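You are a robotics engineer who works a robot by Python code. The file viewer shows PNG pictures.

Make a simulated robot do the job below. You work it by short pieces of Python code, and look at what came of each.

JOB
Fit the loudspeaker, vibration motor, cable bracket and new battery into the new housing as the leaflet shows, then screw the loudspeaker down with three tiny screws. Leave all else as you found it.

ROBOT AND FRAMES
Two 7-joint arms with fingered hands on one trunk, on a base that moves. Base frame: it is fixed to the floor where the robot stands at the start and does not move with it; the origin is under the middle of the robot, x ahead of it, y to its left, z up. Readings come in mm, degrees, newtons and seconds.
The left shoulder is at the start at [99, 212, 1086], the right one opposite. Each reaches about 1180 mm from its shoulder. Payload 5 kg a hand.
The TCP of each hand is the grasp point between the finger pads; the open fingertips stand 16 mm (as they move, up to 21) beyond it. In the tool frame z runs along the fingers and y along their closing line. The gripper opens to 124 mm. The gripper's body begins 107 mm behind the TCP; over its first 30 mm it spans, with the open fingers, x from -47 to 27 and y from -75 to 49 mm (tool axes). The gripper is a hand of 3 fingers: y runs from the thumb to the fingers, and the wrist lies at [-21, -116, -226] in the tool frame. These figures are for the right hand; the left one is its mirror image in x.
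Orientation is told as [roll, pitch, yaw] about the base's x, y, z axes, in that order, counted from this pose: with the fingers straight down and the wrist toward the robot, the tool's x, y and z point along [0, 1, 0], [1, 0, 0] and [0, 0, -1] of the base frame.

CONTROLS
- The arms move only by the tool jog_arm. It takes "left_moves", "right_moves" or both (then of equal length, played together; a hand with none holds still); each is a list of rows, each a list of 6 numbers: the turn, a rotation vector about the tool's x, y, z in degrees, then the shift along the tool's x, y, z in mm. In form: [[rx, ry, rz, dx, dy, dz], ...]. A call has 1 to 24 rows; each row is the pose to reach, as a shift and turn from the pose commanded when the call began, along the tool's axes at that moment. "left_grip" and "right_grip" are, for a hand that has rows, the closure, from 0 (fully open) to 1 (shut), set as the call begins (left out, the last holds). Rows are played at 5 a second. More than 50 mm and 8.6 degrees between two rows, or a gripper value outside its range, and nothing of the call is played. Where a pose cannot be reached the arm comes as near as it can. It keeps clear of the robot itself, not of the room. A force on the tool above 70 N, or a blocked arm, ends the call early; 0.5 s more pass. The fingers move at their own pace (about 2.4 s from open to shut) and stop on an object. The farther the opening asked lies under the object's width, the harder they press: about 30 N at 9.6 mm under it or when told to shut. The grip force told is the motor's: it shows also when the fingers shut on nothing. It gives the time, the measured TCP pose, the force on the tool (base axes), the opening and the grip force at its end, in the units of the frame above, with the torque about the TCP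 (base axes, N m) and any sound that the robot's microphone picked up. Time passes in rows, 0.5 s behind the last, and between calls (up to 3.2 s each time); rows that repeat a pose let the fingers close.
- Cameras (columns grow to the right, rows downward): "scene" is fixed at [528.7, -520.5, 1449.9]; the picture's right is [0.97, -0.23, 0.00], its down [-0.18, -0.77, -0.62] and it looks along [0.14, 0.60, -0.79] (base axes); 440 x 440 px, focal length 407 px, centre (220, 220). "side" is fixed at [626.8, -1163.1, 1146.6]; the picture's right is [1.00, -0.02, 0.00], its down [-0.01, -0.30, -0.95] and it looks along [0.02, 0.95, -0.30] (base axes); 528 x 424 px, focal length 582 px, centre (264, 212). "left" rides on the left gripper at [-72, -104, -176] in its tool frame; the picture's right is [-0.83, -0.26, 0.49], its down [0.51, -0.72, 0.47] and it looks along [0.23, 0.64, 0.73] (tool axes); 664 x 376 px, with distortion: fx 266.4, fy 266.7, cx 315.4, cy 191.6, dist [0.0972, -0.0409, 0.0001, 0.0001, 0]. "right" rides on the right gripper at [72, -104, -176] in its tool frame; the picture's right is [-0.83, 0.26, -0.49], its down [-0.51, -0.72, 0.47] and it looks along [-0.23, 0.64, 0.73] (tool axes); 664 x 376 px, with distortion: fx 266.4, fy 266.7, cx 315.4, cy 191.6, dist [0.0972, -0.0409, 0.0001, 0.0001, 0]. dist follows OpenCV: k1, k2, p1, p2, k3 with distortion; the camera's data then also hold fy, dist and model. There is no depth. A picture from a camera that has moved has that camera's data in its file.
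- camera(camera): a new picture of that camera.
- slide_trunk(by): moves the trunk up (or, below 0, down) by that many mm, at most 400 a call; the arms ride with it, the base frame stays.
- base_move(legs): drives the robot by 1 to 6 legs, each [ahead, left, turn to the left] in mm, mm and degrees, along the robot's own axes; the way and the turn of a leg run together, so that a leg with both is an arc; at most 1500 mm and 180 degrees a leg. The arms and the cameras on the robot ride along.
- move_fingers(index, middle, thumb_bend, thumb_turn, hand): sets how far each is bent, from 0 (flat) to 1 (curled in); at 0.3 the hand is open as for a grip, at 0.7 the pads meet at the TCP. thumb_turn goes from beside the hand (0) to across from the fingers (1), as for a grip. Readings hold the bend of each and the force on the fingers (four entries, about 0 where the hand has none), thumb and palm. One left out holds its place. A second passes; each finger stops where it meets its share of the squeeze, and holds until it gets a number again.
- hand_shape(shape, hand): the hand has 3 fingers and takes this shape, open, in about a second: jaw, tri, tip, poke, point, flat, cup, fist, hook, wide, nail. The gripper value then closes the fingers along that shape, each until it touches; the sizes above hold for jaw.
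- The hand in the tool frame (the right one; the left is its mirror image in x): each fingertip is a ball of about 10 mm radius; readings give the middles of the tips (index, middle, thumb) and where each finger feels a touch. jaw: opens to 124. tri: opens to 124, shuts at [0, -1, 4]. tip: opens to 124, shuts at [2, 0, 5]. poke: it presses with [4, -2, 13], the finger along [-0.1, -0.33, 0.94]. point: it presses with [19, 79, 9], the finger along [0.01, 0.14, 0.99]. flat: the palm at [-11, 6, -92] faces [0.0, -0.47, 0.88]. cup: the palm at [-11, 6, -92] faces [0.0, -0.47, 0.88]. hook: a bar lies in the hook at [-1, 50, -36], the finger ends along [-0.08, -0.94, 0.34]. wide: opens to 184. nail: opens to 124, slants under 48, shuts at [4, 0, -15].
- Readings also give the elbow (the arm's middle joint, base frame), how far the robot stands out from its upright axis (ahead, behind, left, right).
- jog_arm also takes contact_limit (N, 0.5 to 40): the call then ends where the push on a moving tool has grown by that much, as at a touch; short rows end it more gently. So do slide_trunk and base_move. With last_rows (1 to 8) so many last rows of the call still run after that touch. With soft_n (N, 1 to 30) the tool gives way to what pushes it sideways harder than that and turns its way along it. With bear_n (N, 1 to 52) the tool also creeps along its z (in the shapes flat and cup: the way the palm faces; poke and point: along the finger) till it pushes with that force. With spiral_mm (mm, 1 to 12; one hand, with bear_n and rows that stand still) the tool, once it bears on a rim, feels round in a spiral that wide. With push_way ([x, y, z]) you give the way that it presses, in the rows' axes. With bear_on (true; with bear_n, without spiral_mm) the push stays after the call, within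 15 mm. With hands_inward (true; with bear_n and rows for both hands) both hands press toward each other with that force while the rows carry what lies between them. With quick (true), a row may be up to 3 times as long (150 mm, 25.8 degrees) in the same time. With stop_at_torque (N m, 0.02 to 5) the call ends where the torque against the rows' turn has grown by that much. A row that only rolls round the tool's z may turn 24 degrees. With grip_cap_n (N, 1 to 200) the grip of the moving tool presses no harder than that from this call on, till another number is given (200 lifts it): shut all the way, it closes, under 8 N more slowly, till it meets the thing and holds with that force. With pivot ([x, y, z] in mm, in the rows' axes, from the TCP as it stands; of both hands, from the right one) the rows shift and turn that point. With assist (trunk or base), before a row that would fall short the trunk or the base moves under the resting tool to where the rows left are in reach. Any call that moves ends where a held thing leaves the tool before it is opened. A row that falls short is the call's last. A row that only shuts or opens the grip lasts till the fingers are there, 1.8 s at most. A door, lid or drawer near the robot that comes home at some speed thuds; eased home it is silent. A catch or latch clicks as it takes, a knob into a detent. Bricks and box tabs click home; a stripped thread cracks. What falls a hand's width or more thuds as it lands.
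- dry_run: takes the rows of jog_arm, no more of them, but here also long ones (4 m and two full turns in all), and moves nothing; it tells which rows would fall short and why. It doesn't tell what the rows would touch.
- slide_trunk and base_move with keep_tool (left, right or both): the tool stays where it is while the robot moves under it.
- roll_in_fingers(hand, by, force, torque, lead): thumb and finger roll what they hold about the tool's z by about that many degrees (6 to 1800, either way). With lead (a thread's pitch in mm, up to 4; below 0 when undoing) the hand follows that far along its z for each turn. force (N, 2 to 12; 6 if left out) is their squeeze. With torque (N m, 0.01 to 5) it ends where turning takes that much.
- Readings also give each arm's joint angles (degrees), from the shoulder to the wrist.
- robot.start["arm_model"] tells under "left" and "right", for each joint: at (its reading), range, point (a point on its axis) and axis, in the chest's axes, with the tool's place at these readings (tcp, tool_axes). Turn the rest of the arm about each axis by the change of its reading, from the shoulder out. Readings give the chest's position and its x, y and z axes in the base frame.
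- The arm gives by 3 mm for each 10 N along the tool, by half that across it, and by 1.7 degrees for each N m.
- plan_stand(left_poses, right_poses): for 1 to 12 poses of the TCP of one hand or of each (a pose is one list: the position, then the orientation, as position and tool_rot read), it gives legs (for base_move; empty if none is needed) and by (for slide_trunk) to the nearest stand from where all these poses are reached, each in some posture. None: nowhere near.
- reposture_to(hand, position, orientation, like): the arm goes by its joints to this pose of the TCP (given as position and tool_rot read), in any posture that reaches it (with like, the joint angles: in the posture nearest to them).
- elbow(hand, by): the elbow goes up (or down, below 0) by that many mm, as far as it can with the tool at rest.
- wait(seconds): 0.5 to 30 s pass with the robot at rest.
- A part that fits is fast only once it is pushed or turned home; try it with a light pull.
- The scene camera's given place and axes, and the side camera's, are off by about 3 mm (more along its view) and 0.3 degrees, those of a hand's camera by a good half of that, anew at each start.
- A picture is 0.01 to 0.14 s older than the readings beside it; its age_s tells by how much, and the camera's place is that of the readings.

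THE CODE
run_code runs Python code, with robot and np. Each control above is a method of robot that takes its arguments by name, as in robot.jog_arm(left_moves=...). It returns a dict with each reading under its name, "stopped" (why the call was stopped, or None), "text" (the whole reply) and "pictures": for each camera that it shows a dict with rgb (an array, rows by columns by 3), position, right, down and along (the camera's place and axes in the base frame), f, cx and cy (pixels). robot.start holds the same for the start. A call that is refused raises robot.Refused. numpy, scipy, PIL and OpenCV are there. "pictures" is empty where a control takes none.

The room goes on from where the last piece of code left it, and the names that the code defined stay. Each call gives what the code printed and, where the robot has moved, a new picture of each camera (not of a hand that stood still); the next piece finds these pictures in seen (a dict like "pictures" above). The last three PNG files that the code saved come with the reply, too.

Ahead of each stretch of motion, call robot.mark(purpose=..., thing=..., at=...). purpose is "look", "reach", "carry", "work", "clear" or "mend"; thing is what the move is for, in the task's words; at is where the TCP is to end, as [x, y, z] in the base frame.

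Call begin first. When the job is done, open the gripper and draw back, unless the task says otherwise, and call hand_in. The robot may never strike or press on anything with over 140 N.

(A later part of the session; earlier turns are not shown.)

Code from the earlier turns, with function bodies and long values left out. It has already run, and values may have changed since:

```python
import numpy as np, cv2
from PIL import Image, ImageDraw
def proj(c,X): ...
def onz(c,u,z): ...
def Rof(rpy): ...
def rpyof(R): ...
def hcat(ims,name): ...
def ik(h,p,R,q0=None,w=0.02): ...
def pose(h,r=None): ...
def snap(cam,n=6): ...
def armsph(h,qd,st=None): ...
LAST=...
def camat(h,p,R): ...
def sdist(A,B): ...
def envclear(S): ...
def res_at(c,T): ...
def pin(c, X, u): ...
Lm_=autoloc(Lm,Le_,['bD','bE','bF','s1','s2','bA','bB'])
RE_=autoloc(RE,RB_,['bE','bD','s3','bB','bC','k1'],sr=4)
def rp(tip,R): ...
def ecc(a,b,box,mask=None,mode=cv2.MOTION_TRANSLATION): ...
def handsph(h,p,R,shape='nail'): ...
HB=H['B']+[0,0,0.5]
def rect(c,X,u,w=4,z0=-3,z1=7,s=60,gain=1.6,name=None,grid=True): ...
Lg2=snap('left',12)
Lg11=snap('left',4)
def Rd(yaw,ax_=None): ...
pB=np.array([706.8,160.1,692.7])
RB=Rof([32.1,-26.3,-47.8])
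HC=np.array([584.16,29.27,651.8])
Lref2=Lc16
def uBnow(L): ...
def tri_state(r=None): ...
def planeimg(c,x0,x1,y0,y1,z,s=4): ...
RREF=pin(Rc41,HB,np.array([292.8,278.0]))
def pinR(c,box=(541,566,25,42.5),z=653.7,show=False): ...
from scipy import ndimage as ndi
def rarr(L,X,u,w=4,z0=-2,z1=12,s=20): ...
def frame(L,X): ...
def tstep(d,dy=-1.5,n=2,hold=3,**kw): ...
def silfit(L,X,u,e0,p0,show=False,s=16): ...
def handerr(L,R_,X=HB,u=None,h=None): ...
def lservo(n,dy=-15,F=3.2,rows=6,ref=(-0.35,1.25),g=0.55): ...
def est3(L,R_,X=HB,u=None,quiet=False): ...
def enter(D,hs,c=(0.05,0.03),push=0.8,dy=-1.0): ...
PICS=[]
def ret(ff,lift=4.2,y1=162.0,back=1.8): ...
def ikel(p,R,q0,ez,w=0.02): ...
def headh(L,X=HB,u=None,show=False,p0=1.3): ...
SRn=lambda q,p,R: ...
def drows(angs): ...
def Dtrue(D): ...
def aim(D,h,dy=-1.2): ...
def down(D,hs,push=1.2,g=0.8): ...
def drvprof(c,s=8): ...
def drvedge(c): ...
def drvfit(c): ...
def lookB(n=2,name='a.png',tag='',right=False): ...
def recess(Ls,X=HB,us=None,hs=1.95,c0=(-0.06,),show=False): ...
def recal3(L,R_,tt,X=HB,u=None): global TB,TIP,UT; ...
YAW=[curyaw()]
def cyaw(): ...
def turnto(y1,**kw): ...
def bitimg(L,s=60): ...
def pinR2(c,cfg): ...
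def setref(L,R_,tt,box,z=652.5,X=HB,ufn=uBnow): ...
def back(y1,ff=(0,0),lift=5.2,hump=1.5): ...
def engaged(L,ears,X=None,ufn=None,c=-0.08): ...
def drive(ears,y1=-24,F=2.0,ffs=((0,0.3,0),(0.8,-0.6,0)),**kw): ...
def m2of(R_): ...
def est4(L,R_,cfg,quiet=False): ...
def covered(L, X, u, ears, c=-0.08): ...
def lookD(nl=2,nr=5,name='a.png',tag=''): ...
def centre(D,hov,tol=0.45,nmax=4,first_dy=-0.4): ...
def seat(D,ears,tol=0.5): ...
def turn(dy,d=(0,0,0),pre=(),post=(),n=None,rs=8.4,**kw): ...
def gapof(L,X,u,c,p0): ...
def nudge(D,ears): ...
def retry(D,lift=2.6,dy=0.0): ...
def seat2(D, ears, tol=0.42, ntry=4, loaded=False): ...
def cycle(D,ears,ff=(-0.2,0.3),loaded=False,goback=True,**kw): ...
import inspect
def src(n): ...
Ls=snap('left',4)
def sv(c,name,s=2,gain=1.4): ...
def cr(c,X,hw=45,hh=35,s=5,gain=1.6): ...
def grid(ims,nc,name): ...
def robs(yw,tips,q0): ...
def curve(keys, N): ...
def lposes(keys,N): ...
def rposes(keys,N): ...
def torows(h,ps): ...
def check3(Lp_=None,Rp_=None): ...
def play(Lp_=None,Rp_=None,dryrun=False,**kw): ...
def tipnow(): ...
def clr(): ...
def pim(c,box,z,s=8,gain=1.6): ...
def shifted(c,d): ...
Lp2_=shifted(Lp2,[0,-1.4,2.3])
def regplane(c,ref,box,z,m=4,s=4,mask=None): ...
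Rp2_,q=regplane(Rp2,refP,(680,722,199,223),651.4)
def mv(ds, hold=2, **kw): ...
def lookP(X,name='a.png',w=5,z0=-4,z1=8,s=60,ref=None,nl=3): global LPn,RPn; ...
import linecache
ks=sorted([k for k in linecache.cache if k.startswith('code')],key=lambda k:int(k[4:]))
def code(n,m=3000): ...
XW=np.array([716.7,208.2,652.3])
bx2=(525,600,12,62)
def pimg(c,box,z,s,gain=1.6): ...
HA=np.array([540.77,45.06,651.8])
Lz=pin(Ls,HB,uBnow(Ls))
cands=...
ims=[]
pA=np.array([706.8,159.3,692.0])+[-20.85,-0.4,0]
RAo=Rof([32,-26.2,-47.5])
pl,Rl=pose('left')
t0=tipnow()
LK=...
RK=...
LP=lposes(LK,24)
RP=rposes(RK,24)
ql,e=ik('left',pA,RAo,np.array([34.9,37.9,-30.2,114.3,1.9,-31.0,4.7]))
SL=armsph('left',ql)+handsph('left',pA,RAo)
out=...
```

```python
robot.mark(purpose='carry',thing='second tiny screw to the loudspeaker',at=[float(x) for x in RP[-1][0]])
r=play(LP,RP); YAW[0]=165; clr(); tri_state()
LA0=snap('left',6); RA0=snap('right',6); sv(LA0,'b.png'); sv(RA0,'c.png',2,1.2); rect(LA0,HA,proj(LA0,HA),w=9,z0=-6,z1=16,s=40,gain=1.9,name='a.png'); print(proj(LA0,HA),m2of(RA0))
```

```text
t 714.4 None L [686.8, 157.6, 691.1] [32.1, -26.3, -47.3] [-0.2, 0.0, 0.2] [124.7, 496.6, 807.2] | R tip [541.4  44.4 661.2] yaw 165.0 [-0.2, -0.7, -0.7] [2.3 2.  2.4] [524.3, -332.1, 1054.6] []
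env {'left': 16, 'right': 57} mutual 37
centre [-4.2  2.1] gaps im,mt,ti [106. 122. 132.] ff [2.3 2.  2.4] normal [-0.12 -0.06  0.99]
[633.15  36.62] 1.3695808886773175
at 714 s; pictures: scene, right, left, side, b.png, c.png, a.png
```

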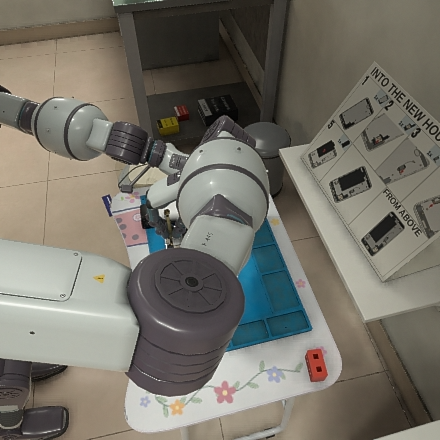

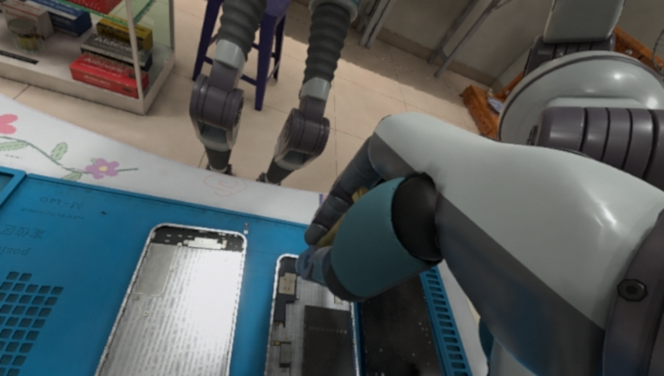

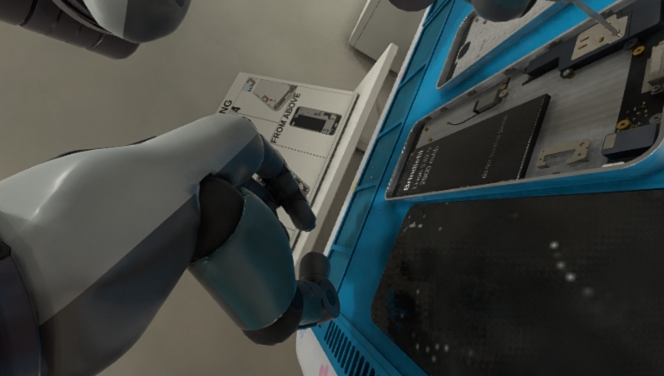

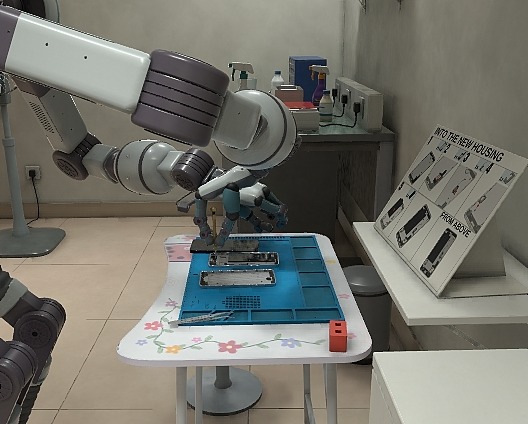

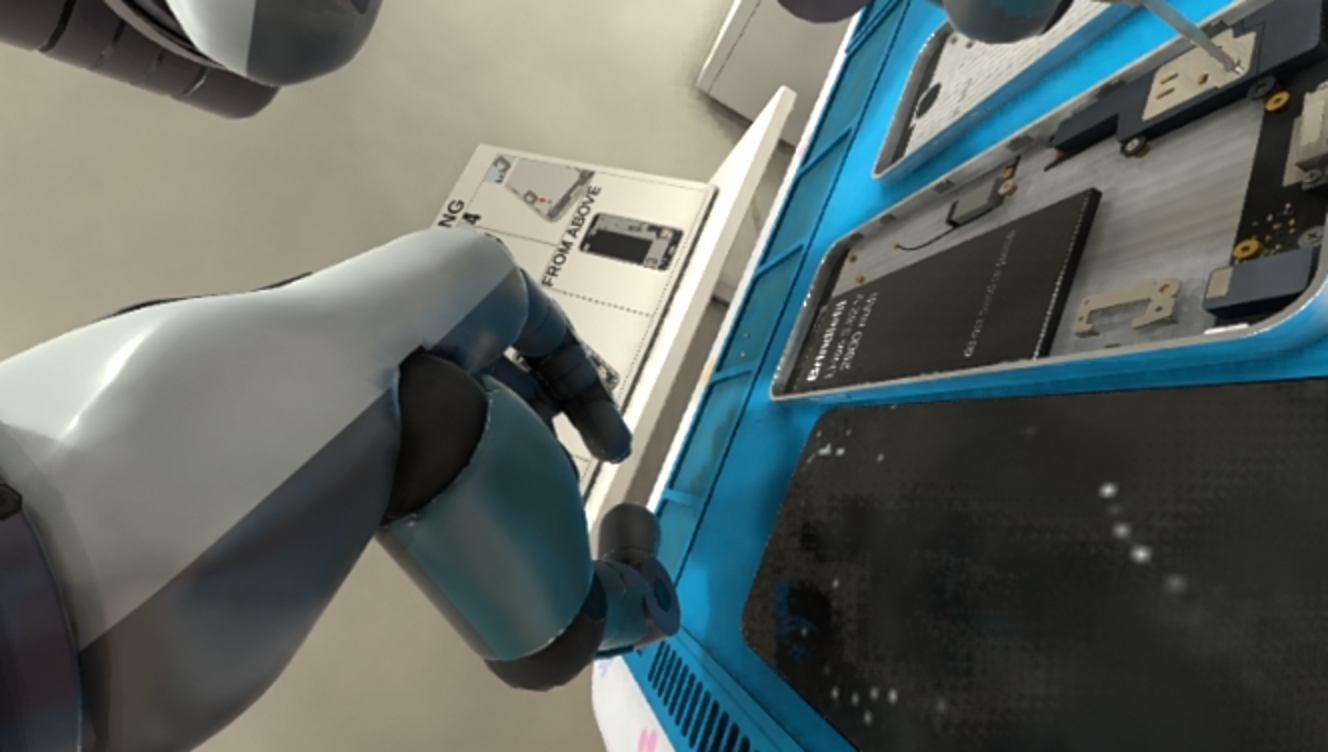

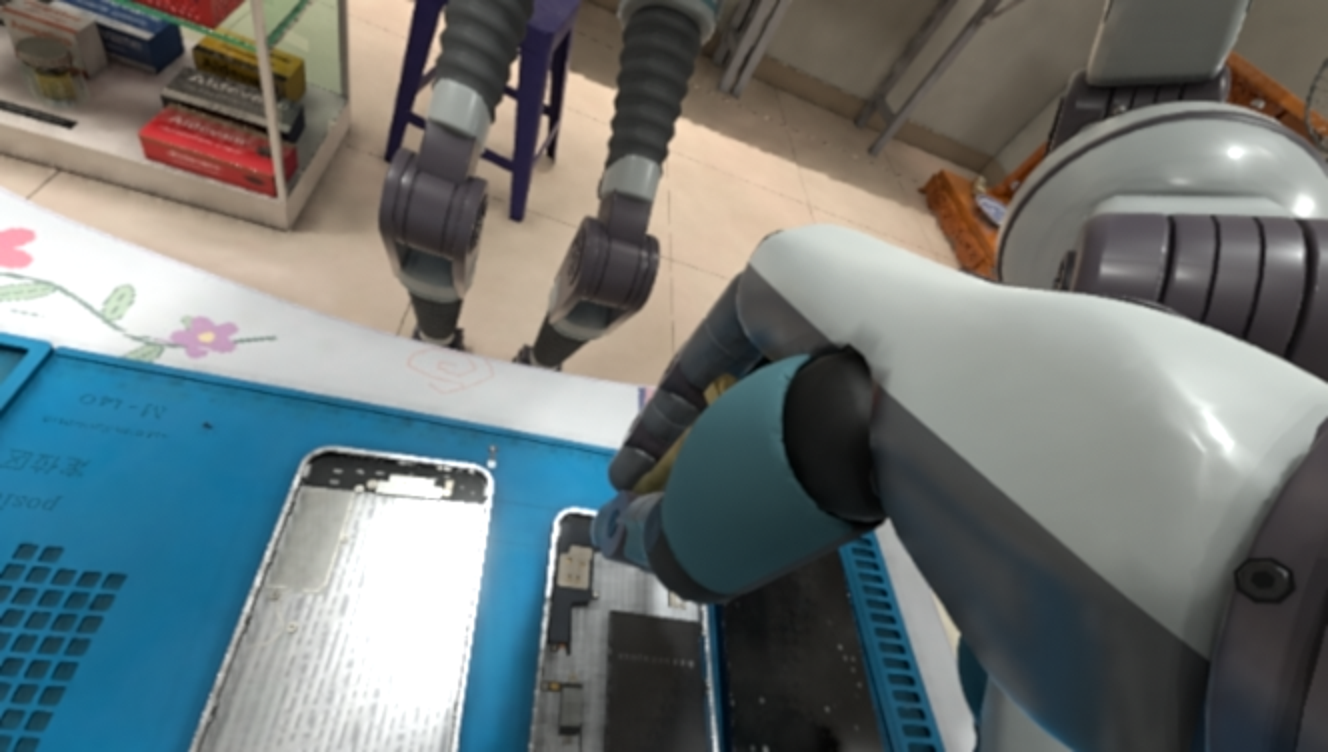

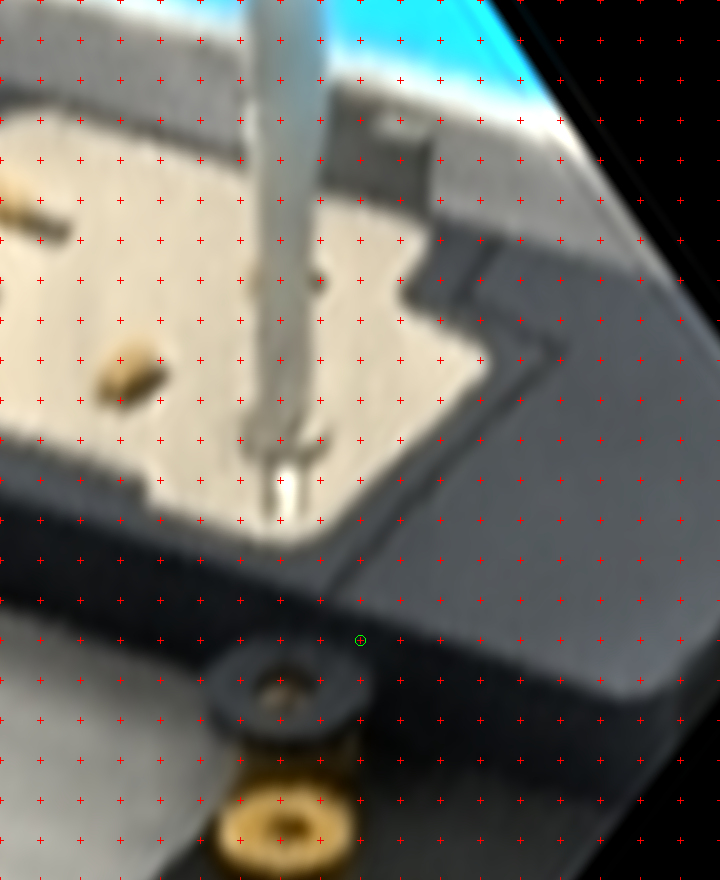

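```python
LA0=snap('left',16)
c=LA0; v=HA-c['position']; v/=np.linalg.norm(v); e1=np.cross(v,[0,0,1.]); e1/=np.linalg.norm(e1); e2=np.cross(e1,v)
uAref=proj(c,HA-1.85*e1-1.15*e2); print(uAref)
a=rect(c,HA,uAref,w=3,z0=-3,z1=3,s=110,gain=3.6)
b=rect(Lref2,HB,uBnow(Lref2),w=3,z0=-3,z1=3,s=110,gain=3.6)
hcat([a,b],'a.png')
I,aa,bb=rarr(c,HA,uAref,w=3,z0=-3,z1=3,s=20)
np.set_printoptions(linewidth=250)
for pj in (0.2,0,-0.2,-0.6,-1.6,-1.9): print(pj,I[np.argmin(abs(bb-pj)),::4,0].round().astype(int))
print(aa[::4].round(1))
```

```text
[630.01  43.32]
0.2 [39 35 31 27 25 28 32 32 30 29 29 26 19 18 19 19 18 17 20 24 27 29 29 28 27 22 12  7  6  7]
0 [41 40 38 36 33 33 34 33 30 30 29 23 21 29 33 30 23 19 18 25 29 30 29 29 29 24 12  6  5  6]
-0.2 [43 43 43 41 38 34 33 33 32 31 31 29 38 48 47 39 33 32 27 29 31 30 29 31 30 23 10  5  5  5]
-0.6 [49 47 45 43 40 32 26 28 32 34 36 37 40 42 39 34 37 38 34 31 31 31 31 27 20 13  5  4  5  5]
-1.6 [65 63 62 59 57 53 47 44 41 34 22 18 15 12 13 11  9 10 12 13 13 13 18 20 13  6  3  2  3  3]
-1.9 [67 65 63 60 57 54 50 50 50 41 32 27 25 22 22 20 19 18 19 20 19 19 20 17 12  7  5  4  4  4]
[-3.  -2.8 -2.6 -2.4 -2.2 -2.  -1.8 -1.6 -1.4 -1.2 -1.  -0.8 -0.6 -0.4 -0.2  0.   0.2  0.4  0.6  0.8  1.   1.2  1.4  1.6  1.8  2.   2.2  2.4  2.6  2.8]
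at 714 s; pictures: a.png
```

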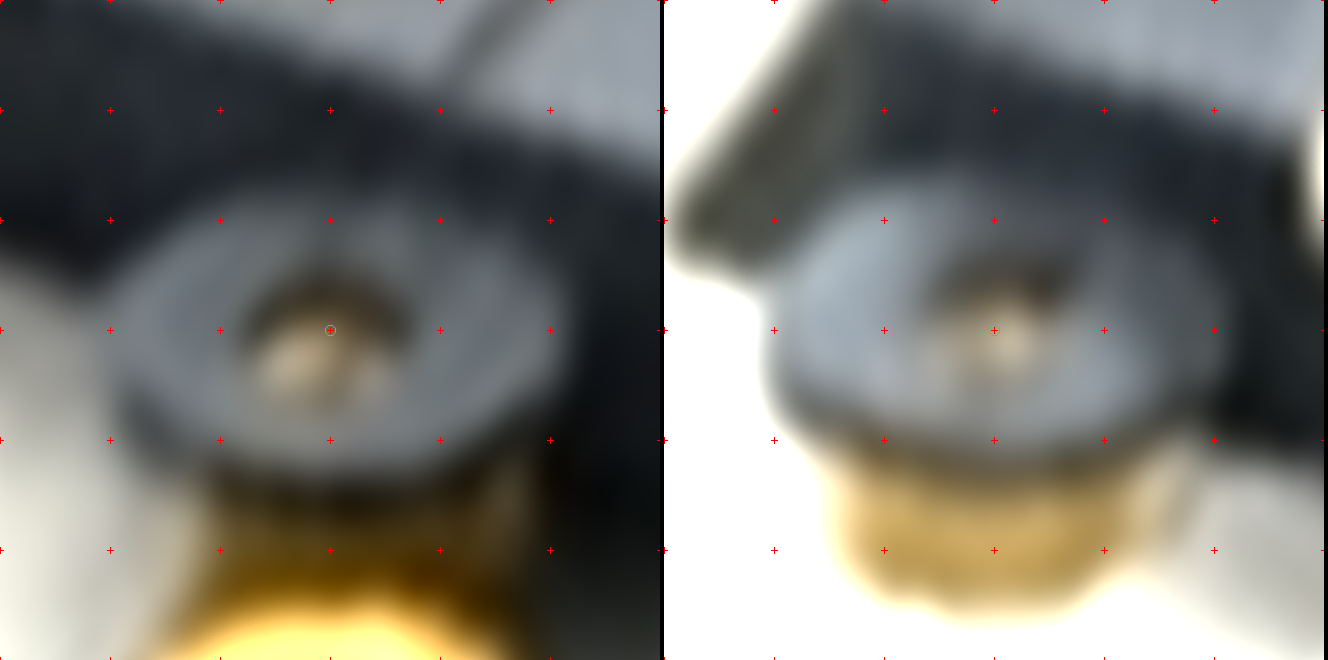

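```python
uAref=proj(c,HA-1.85*e1-1.23*e2)
def uAnow(L):
    h=(ecc(LA0,L,(630,45,648,58))[0]+ecc(LA0,L,(560,62,600,84))[0]*np.array([1.1,1.05]))/2
    return uAref+h
def bitprof2(L,X,u,z1=15):
    I,a,b=rarr(L,X,u,w=5,z0=-2,z1=z1); g=ndi.gaussian_filter(I[...,0],(3,1)); gx=np.gradient(g,axis=1); out=[]
    rows=(b>5.5)&(b<8.5); m=abs(a)<3; pr=-ndi.uniform_filter1d(g[rows].mean(0),30); c0=a[m][np.argmax(pr[m])]
    for i in range(len(b)):
        def pk(sg,lo,hi):
            m=(a>lo)&(a<hi); y=sg*gx[i]*m; k=y.argmax(); w=np.clip(y-0.5*y[k],0,None)*(abs(a-a[k])<0.5); return (w*a).sum()/max(w.sum(),1e-6)
        l,r=pk(-1,c0-1.6,c0-0.3),pk(1,c0+0.3,c0+1.6); out.append((b[i],(l+r)/2,r-l))
    return np.array(out)
o=bitprof2(LA0,HA,uAref,17); print(o[::8].round(2).T)
d,q=pinR(RA0,box=(544,566,25,41),show=True); print(q,d['position']-RA0['position'])
UT=np.array([299.6,272.2])
def solveD(L,d,X,e,pj,ut=None):
    ut=UT if ut is None else ut; e1,t,se=frame(L,X); ce=np.sqrt(1-se*se); P0=X+e*e1+pj/ce*np.array([0,0,1.]); v=ce*t+np.array([0,0,se])
    a=proj(d,P0); b=proj(d,P0+v)-a; s=(ut-a)@b/(b@b); res=ut-(a+s*b); D=P0+s*v-X
    print('   e1 %.2f proj %.2f | t %.2f h %.2f xy'%(e,pj,D@t,D[2]),D[:2].round(2),'res',res.round(2),'px/mm',b.round(2)); return D
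D=solveD(LA0,d,HA,0.0,6.3); print(frame(LA0,HA))
rect(LA0,HA,uAref,w=4,z0=-2,z1=16,s=50,gain=1.5,name='a.png')
```

```text
[[16.98 16.58 16.18 15.78 15.38 14.98 14.58 14.18 13.78 13.38 12.98 12.58 12.18 11.78 11.38 10.98 10.58 10.18  9.78  9.38  8.98  8.57  8.18  7.78  7.38  6.98  6.57  6.18  5.78  5.38  4.97  4.57  4.18  3.78  3.38  2.97  2.57  2.18  1.78  1.38  0.98
   0.57  0.18 -0.23 -0.62 -1.02 -1.43 -1.82]
 [-0.42 -0.41  0.21  0.24  0.22  0.45  0.47  0.46  0.48  0.05  0.44  0.39  0.09  0.1   0.1   0.09  0.09  0.12  0.1   0.03  0.02  0.02  0.03  0.03  0.02 -0.09 -0.29  0.06 -0.04  0.05  0.03  0.03  0.02  0.5   0.34  0.32  0.74  0.37  0.4  -0.07 -0.03
  -0.04 -0.   -0.04 -0.05 -0.81  0.15  0.09]
 [ 0.85  0.82  1.86  1.83  1.78  2.12  2.1   2.12  2.06  1.03  1.86  1.94  1.42  1.43  1.4   1.38  1.58  1.9   1.72  1.39  1.39  1.42  1.43  1.4   1.36  1.45  1.56  2.29  1.99  1.27  1.24  1.23  1.14  2.05  1.73  0.64  1.49  1.98  2.06  1.02  0.75
   0.95  1.59  1.73  0.65  1.62  2.52  2.43]]
0.96 [-2.31  0.93  0.  ]
   e1 0.00 proj 6.30 | t -0.71 h 7.19 xy [ 0.35 -0.61] res [-0.21 -0.36] px/mm [ 0.94 -0.54]
(array([-0.87, -0.5 ,  0.  ]), array([-0.5 ,  0.87,  0.  ]), np.float64(0.5735484365031754))
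at 714 s; pictures: b.png, a.png
```

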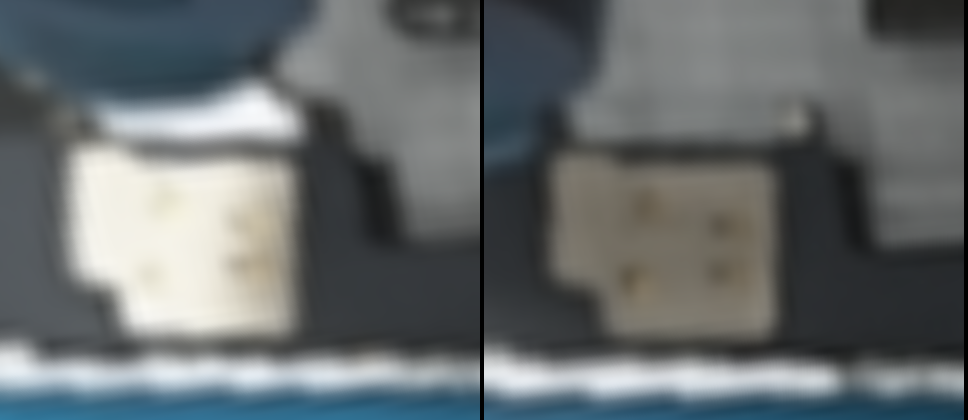

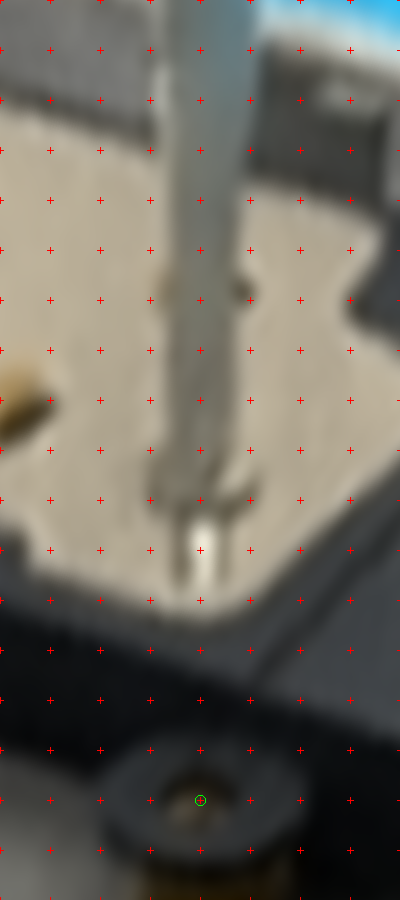

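```python
LA0_=pin(LA0,HA,uAref); bxp=(536,570,22,47)
for bx_ in ((538,564,28,43),(544,566,27,43),(538,560,30,43)):
    d2,q=regplane(d,LA0_,bx_,653.7,m=2); print(q,(d2['position']-d['position']).round(2))
d2,q=regplane(d,LA0_,(538,564,28,43),653.7,m=2)
grid([pimg(LA0_,bxp,653.7,20),pimg(d2,bxp,653.7,20)],2,'a.png'); D=solveD(LA0,d2,HA,0.0,6.3)
```

```text
0.82 [ 1.28 -0.02  0.  ]
0.77 [1.05 0.01 0.  ]
0.84 [ 1.56 -0.02  0.  ]
   e1 0.00 proj 6.30 | t -1.27 h 6.80 xy [ 0.64 -1.1 ] res [0.36 0.63] px/mm [ 0.94 -0.54]
at 714 s; pictures: a.png
```

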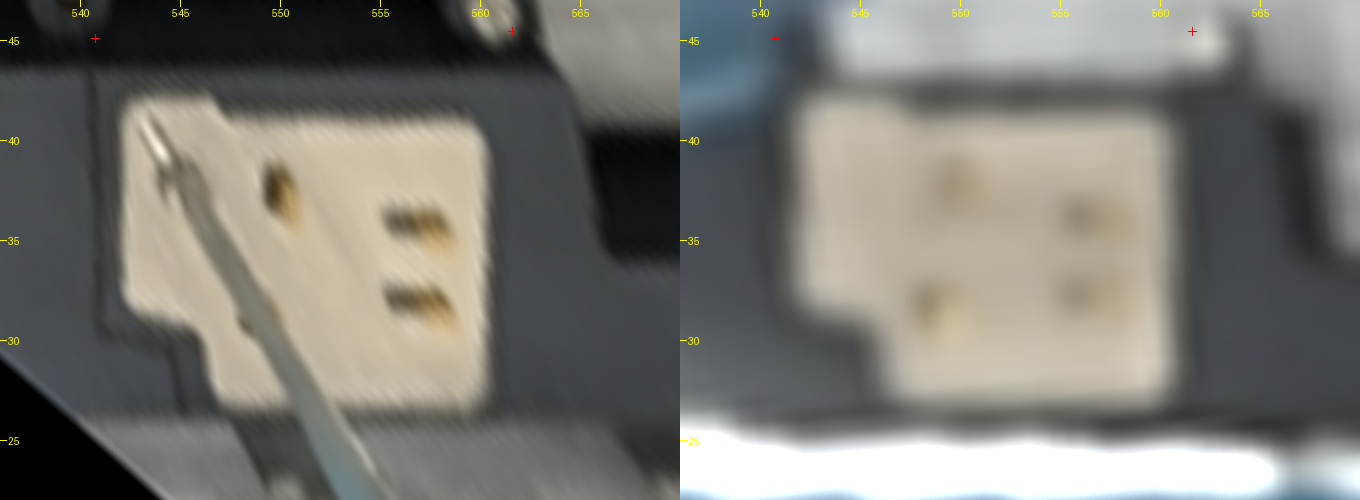

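```python
pk={round(p_[0],1):p_ for p_ in PICS if p_[1]=='pocket'}; print(list(pk))
for tk,e_,pj_,z_ in ((690.6,0.45,-0.9,648.85),(679.9,-0.15,-0.75,648.9),(677.9,1.25,-0.65,648.55)):
    _,_,L,R_,_,_=pk[tk]; dd,q=regplane(R_,Rp2_,(680,716,196,223),651.4); e1,t,se=frame(Lp2_,XW); ce=np.sqrt(1-se*se); h=z_-XW[2]; tt=(ce*h-pj_)/se
    Pt=XW+e_*e1+tt*t+[0,0,h]; print(tk,Pt.round(2),proj(dd,Pt).round(2),round(m2of(R_),2))
I=planeimg(d2,558,566,42,49,652.35,10).mean(2); g=ndi.gaussian_filter(I,4); i,j=np.unravel_index((g*(np.arange(80)>25)[None]*(np.arange(70)<50)[:,None]).argmax(),g.shape); print('B head in d2',558+j/10,42+i/10)
grid([pimg(LA0_,(552,572,38,52),652.35,30),pimg(d2,(552,572,38,52),652.35,30)],2,'a.png')
```

```text
[664.0, 665.9, 669.3, 671.2, 674.5, 677.0, 677.9, 679.0, 679.9, 681.0, 682.6, 684.7, 685.8, 689.3, 690.6, 692.1, 693.2, 694.3, 696.4, 699.7, 701.0, 702.1, 703.4, 704.7, 705.8, 707.5, 708.9]
690.6 [719.93 208.12 648.85] [299.42 271.47] 1.43
679.9 [720.04 208.74 648.9 ] [299.48 271.54] 1.44
677.9 [720.85 207.42 648.55] [299.31 271.29] 1.36
B head in d2 561.6 45.4
at 714 s; pictures: a.png
```

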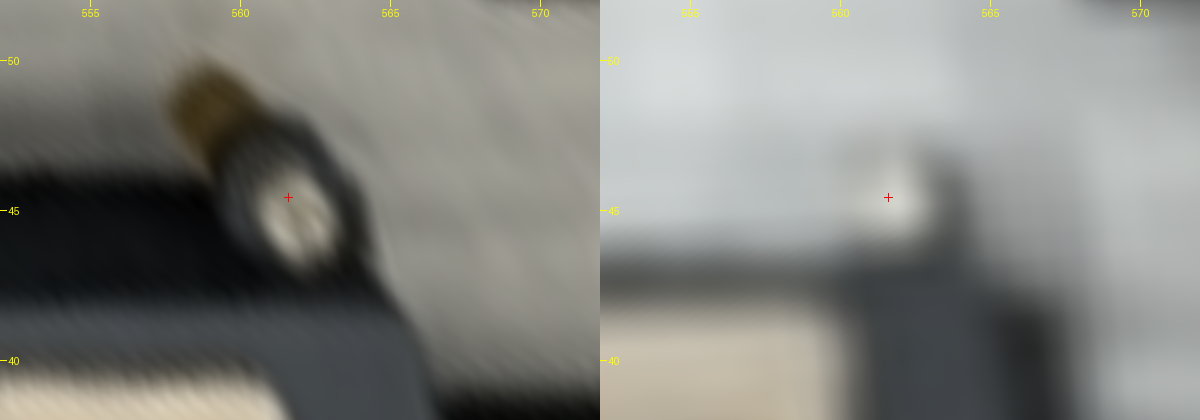

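```python
UT=np.array([299.6,271.25]); RRA=d2; OFFR=[d2['position']-RA0['position']]; M2A=1.37
def neckA(L,X,u,lo=6.5,hi=11.6,top=11.9):
    o=bitprof2(L,X,u,13)[::-1]; b,c,w=o.T; good=(abs(b-10.1)>0.65)&(b<top)&(b>4.6); best=None
    for s in np.arange(lo,hi,0.05):
        m=good&(b>s-3)&(b<s+3); f=np.clip((b[m]-s)/2.0,-.5,.5); e=np.mean(np.minimum((1.72+0.65*f-w[m])**2,0.06))
        if best is None or e<best[0]: best=(e,s)
    s=best[1]; m=good&(b>max(s-4.5,4.8)); k=np.polyfit(b[m],c[m],1); pj=s-6.78
    return np.mean(c[m])+0.5*k[0]*(pj+1-np.mean(b[m])),pj,k[0]
def regA(R_,box=(541,566,26,42)):
    c=camat('right',*pose('right')) if False else R_
    d,q=regplane(shifted(R_,OFFR[0]),RRA,box,653.7,m=4); return d,q
def lookA(nl=3,nr=4,name='a.png',tag='A',w=3,z1=6,s=80,gain=2.2):
    global LL,RR_,DD,dR
    LL=snap('left',nl); RR_=snap('right',nr); u=uAnow(LL); e,pj,ln=neckA(LL,HA,u); dR,q=regA(RR_); m=m2of(RR_)
    try: k,cst=silfit(LL,HA,u,e,pj); sf=np.round(k[:2],2),np.degrees(np.arctan(k[2:4])).round(0)
    except Exception as ex: sf=None
    print('   reg',q,'m2 %.2f'%m,'lean %.3f'%ln,'silfit',sf); DD=solveD(LL,dR,HA,e,pj,UT+(m-M2A)*np.array([0.98,0.82]))
    PICS.append((LAST['t'],tag,LL,RR_,DD,LAST.get('right_mean force'))); return rect(LL,HA,u,w=w,z0=-3,z1=z1,s=s,gain=gain,name=name)
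robot.mark(purpose='carry',thing='second tiny screw into the loudspeaker hole',at=[float(x) for x in pose('right')[0]+[-0.55,0.65,-5.4]])
r=turn(-0.3,pre=[(-0.4,0.5,-1.6)],d=(-0.15,0.15,-2.0),n=1,post=[(0,0,0)]*2); im=lookA(z1=12,s=60)
```

```text
t 715.3 yaw 165.0 lean [-0.01  0.01] None F [-0.05, 0.45, -0.27] ff [2.4 2.1 2.4] tip [541.4  46.5 657.4] []
   reg 0.95 m2 1.40 lean 0.014 silfit (array([0.25, 3.5 ]), array([-1., 46.]))
   e1 0.32 proj 2.87 | t 0.24 h 3.67 xy [-0.4   0.04] res [-0.03 -0.04] px/mm [ 0.94 -0.55]
at 715 s; pictures: scene, right, side, a.png
```

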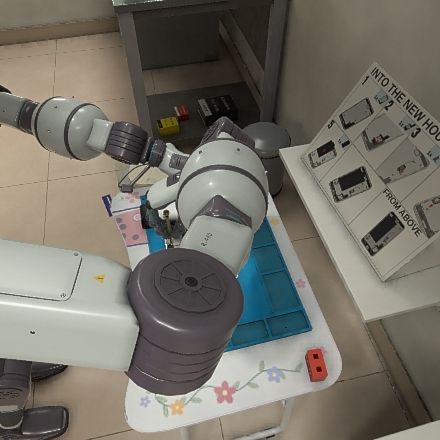

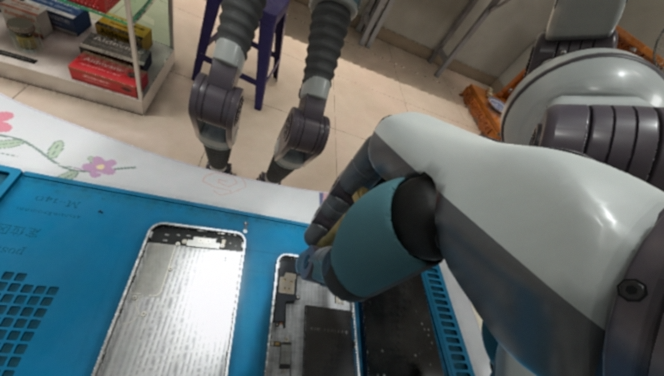

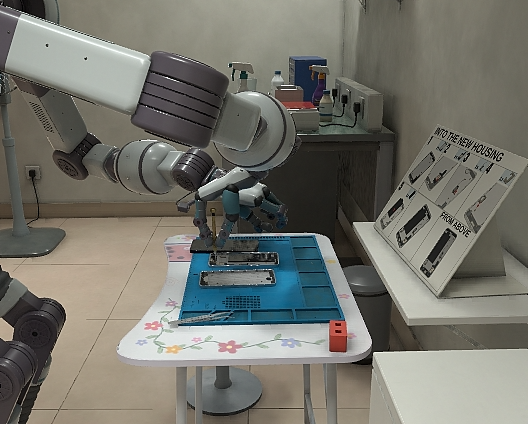

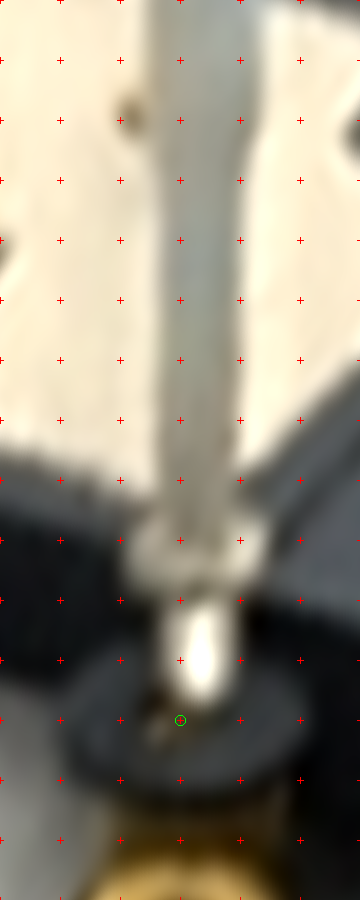

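```python
r=turn(-0.3,pre=[(0.15,-0.07,-0.7)],d=(0,0,-1.0),n=1,post=[(0,0,0)]*3); im=lookA()
```

```text
t 716.4 yaw 164.4 lean [-0.01  0.01] None F [-0.2, 0.13, -0.57] ff [2.3 2.  2.3] tip [540.6  45.8 656.7] []
   reg 0.94 m2 1.32 lean 0.015 silfit (array([0.11, 2.06]), array([ 1., 33.]))
   e1 0.13 proj 1.72 | t 0.19 h 2.23 xy [-0.21  0.1 ] res [-0.05 -0.09] px/mm [ 0.93 -0.56]
at 716 s; pictures: scene, side, a.png
```

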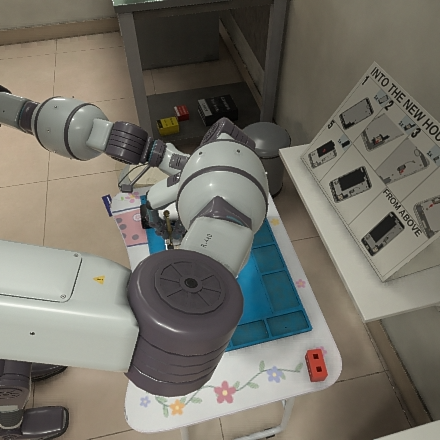

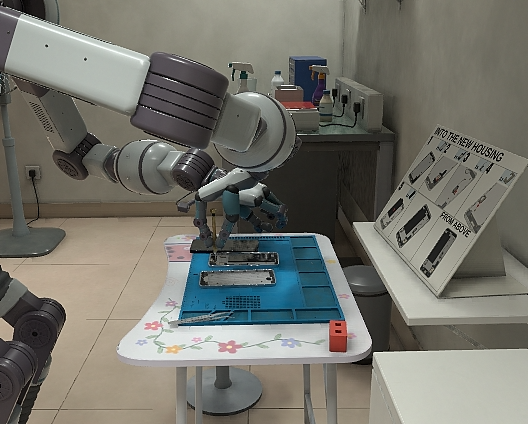

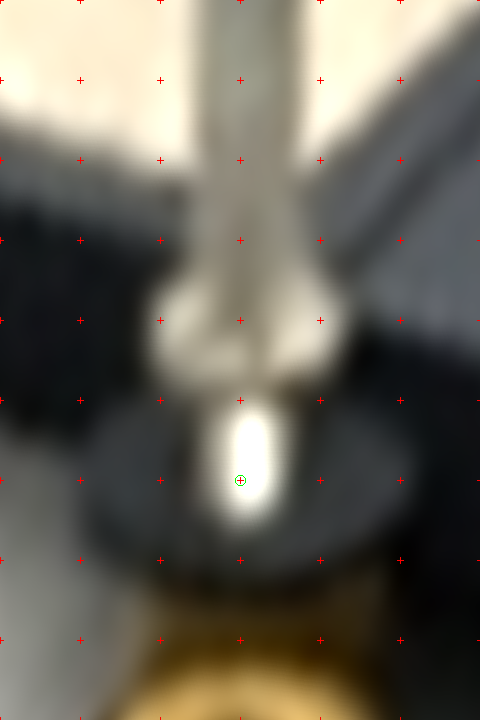

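```python
robot.mark(purpose='work',thing='second tiny screw (start the thread and drive it)',at=[float(x) for x in pose('right')[0]+[0,0,-1.5]])
r=tstep((0,0,-1.1),dy=0,n=2,hold=3); im=lookA()
```

```text
t 717.5 yaw 164.4 None F [0.1, 0.18, 0.59] ff [2.3 2.1 2.4]
   reg 0.93 m2 1.34 lean 0.018 silfit (array([0.08, 1.58]), array([-1., 15.]))
   e1 0.13 proj 1.32 | t 0.15 h 1.71 xy [-0.18  0.06] res [-0.05 -0.08] px/mm [ 0.93 -0.56]
at 718 s; pictures: scene, side, a.png
```

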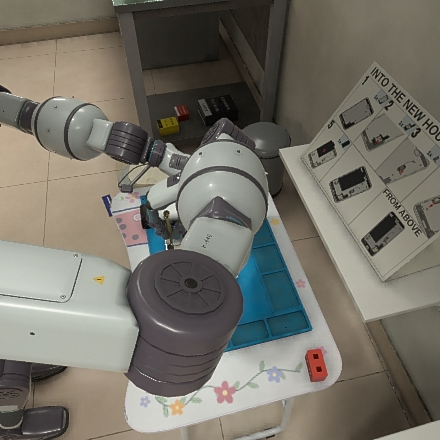

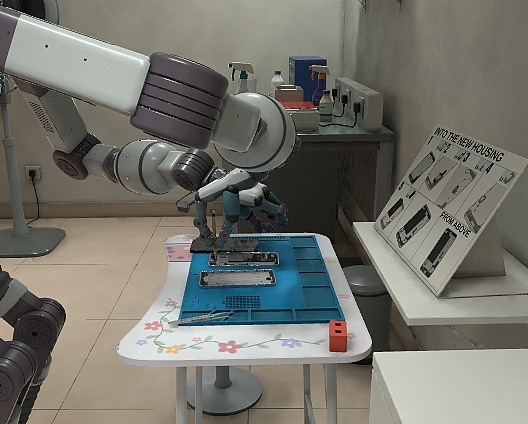

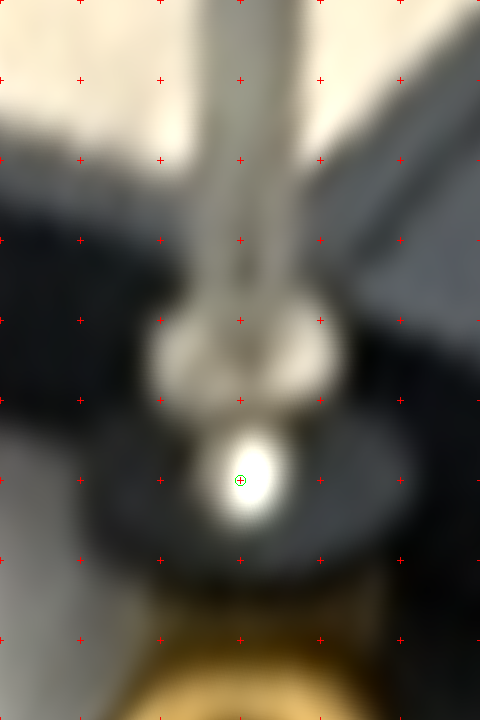

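```python
r=tstep((0,0,-0.9),dy=0,n=2,hold=3); im=lookA()
```

```text
t 718.7 yaw 164.5 None F [-0.41, 0.07, 2.1] ff [2.4 2.1 2.5]
   reg 0.93 m2 1.34 lean 0.020 silfit (array([0.06, 1.58]), array([-1., 10.]))
   e1 0.10 proj 1.37 | t 0.11 h 1.75 xy [-0.14  0.04] res [-0.04 -0.07] px/mm [ 0.93 -0.56]
at 719 s; pictures: scene, side, a.png
```

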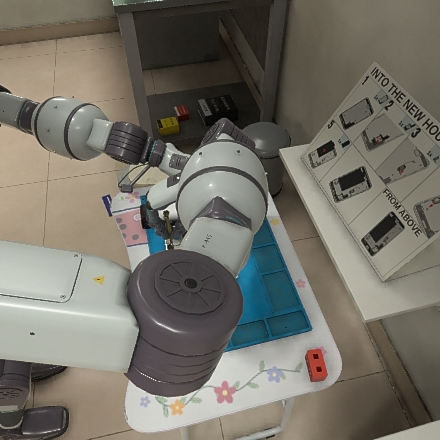

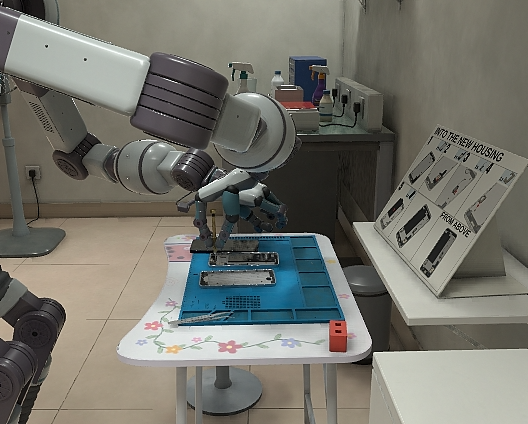

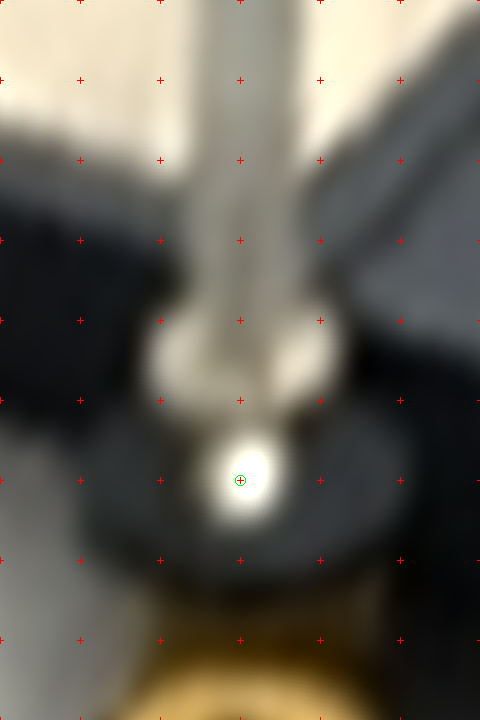

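```python
def herrA():
    e,pj,ln=neckA(LL,HA,uAnow(LL)); e1,t,se=frame(LL,HA); fz=max(LAST['right_mean force'][2]+0.3,0); hh=1.72; tt=(0.82*hh-pj)/se
    N=onz(dR,UT,HA[2]+hh-0.15*fz); return (N-(HA+e*e1+tt*t))[:2],e,pj
def lservoA(n,dy=-15,F=3.0,rows=5,ref=(0.12,1.35),g=0.6,ff=(0,0)):
    ims=[]
    for k in range(n):
        er,e,pj=herrA(); fz=LAST['right_mean force'][2]+0.3
        d=np.r_[-g*np.clip(er,-1.5,1.5)+ff,np.clip(-0.25*(F-fz),-0.6,0.6)]; print('   handerr',er.round(2),'d',d.round(2))
        r=tstep(d,dy=dy,n=rows,hold=2); ims.append(lookA(2,3,name=None,s=50,z1=5)); er,e,pj=herrA()
        if abs(e-ref[0])>0.45 or abs(pj-ref[1])>0.4 or r['stopped'] or np.hypot(*er)>1.3: break
    print('   handerr',er.round(2)); hcat(ims,'a.png')
lservoA(2)
```

```text
handerr [-0.2   0.09] d [ 0.12 -0.05 -0.15]
t 720.4 yaw 149.3 None F [-0.02, 0.27, 3.02] ff [2.5 2.3 2.7]
   reg 0.92 m2 1.77 lean 0.030 silfit (array([0.05, 1.51]), array([-1., 10.]))
   e1 0.12 proj 1.22 | t -0.45 h 1.17 xy [ 0.12 -0.45] res [-0.03 -0.03] px/mm [ 0.8  -0.75]
   handerr [ 0.01 -1.02] d [-0.01  0.61  0.08]
t 722.0 yaw 134.4 None F [0.12, 0.19, 2.26] ff [2.4 2.3 2.7]
   reg 0.93 m2 1.59 lean 0.020 silfit (array([0.08, 1.55]), array([-0., 12.]))
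   e1 0.13 proj 1.37 | t -0.27 h 1.49 xy [ 0.03 -0.29] res [-0.08 -0.05] px/mm [ 0.64 -0.92]
   handerr [-0.18 -0.35]
at 722 s; pictures: scene, right, side, a.png
```

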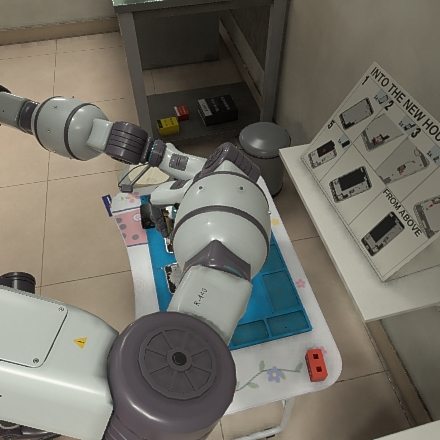

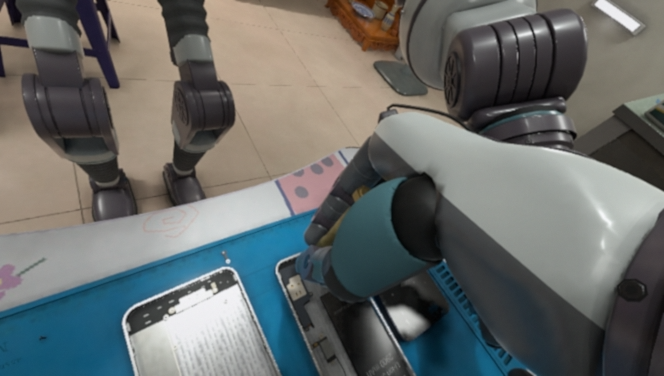

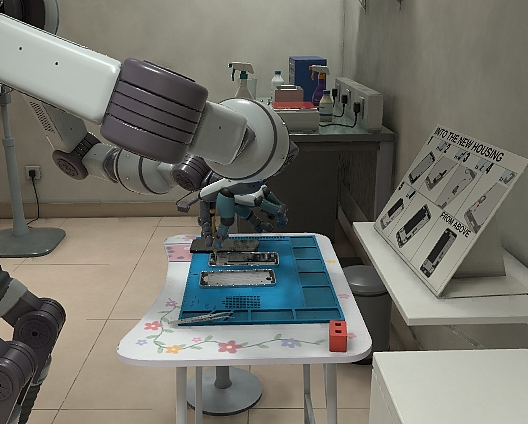

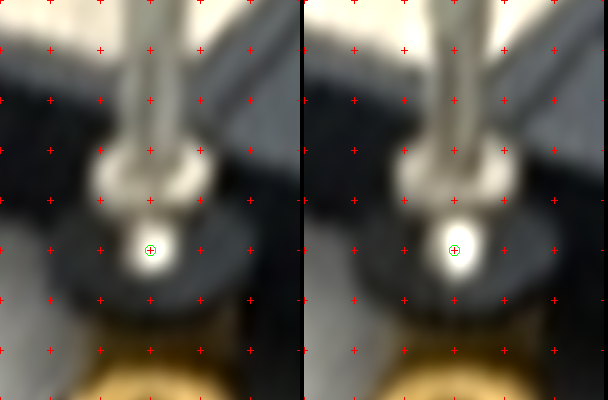

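```python
lservoA(3,dy=-16,ff=(0,0.1))
```

```text
handerr [-0.18 -0.35] d [ 0.11  0.31 -0.11]
t 723.4 yaw 118.2 None F [0.31, 0.6, 2.28] ff [2.5 2.2 2.8]
   reg 0.91 m2 1.32 lean -0.002 silfit (array([0.03, 1.58]), array([-1., 18.]))
   e1 0.02 proj 1.22 | t 0.32 h 1.72 xy [-0.18  0.27] res [-0.11 -0.05] px/mm [ 0.42 -1.04]
   handerr [-0.05  0.1 ] d [ 0.03  0.04 -0.11]
t 725.0 yaw 102.3 None F [0.07, 0.23, 0.64] ff [2.6 2.2 2.6]
   reg 0.86 m2 2.04 lean 0.011 silfit (array([0.11, 1.66]), array([ 0., 42.]))
   e1 0.11 proj 1.32 | t 0.14 h 1.71 xy [-0.16  0.07] res [-0.14 -0.03] px/mm [ 0.19 -1.1 ]
   handerr [-0.89  0.05] d [ 0.53  0.07 -0.52]
t 726.8 yaw 86.1 None F [0.05, 0.32, 2.67] ff [2.6 2.2 2.8]
   reg 0.77 m2 0.93 lean -0.010 silfit (array([0.15, 1.33]), array([ 1., 14.]))
   e1 0.11 proj 1.07 | t 0.16 h 1.42 xy [-0.18  0.08] res [-0.6   0.02] px/mm [-0.04 -1.09]
   handerr [ 0.19 -0.73]
at 727 s; pictures: scene, right, side, a.png
```

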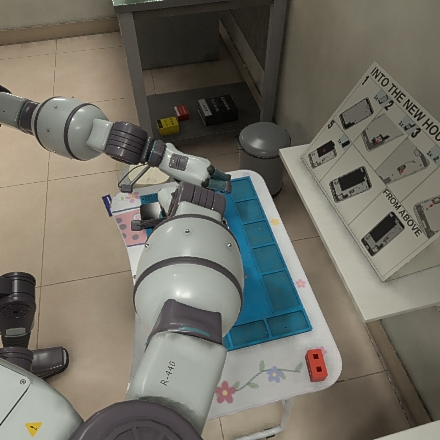

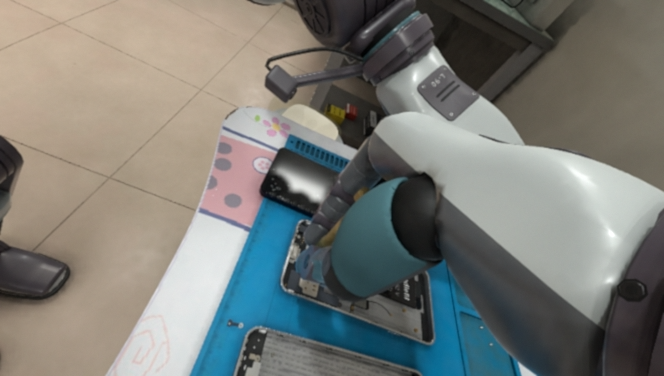

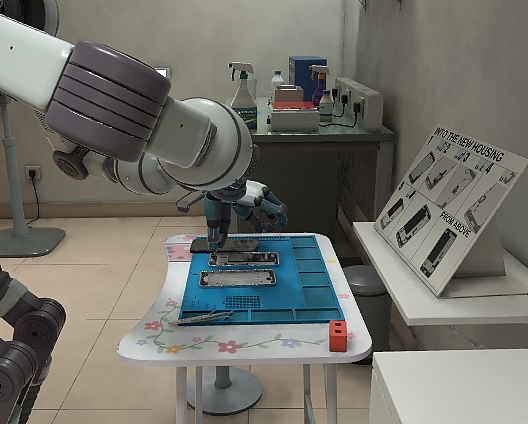

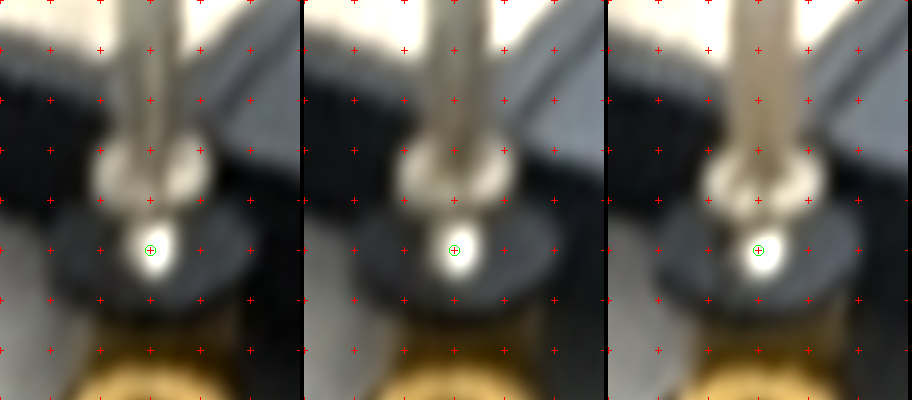

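```python
r=tstep((-0.1,0.4,0),dy=-18,n=5,hold=2); im=lookA(6,3,name=None)
ims=[rect(p_[2],HA,uAnow(p_[2]),w=3,z0=-3,z1=4,s=75,gain=2.2) for p_ in (PICS[-4],PICS[-2],PICS[-1])]; hcat(ims,'a.png')
```

```text
t 728.7 yaw 68.3 None F [0.3, -0.07, 2.1] ff [2.5 2.2 2.7]
   reg 0.57 m2 2.16 lean -0.024 silfit (array([0.1 , 1.29]), array([ 0., 11.]))
   e1 0.07 proj 0.97 | t 0.61 h 1.62 xy [-0.37  0.49] res [-0.4   0.11] px/mm [-0.28 -0.99]
at 729 s; pictures: scene, right, side, a.png
```

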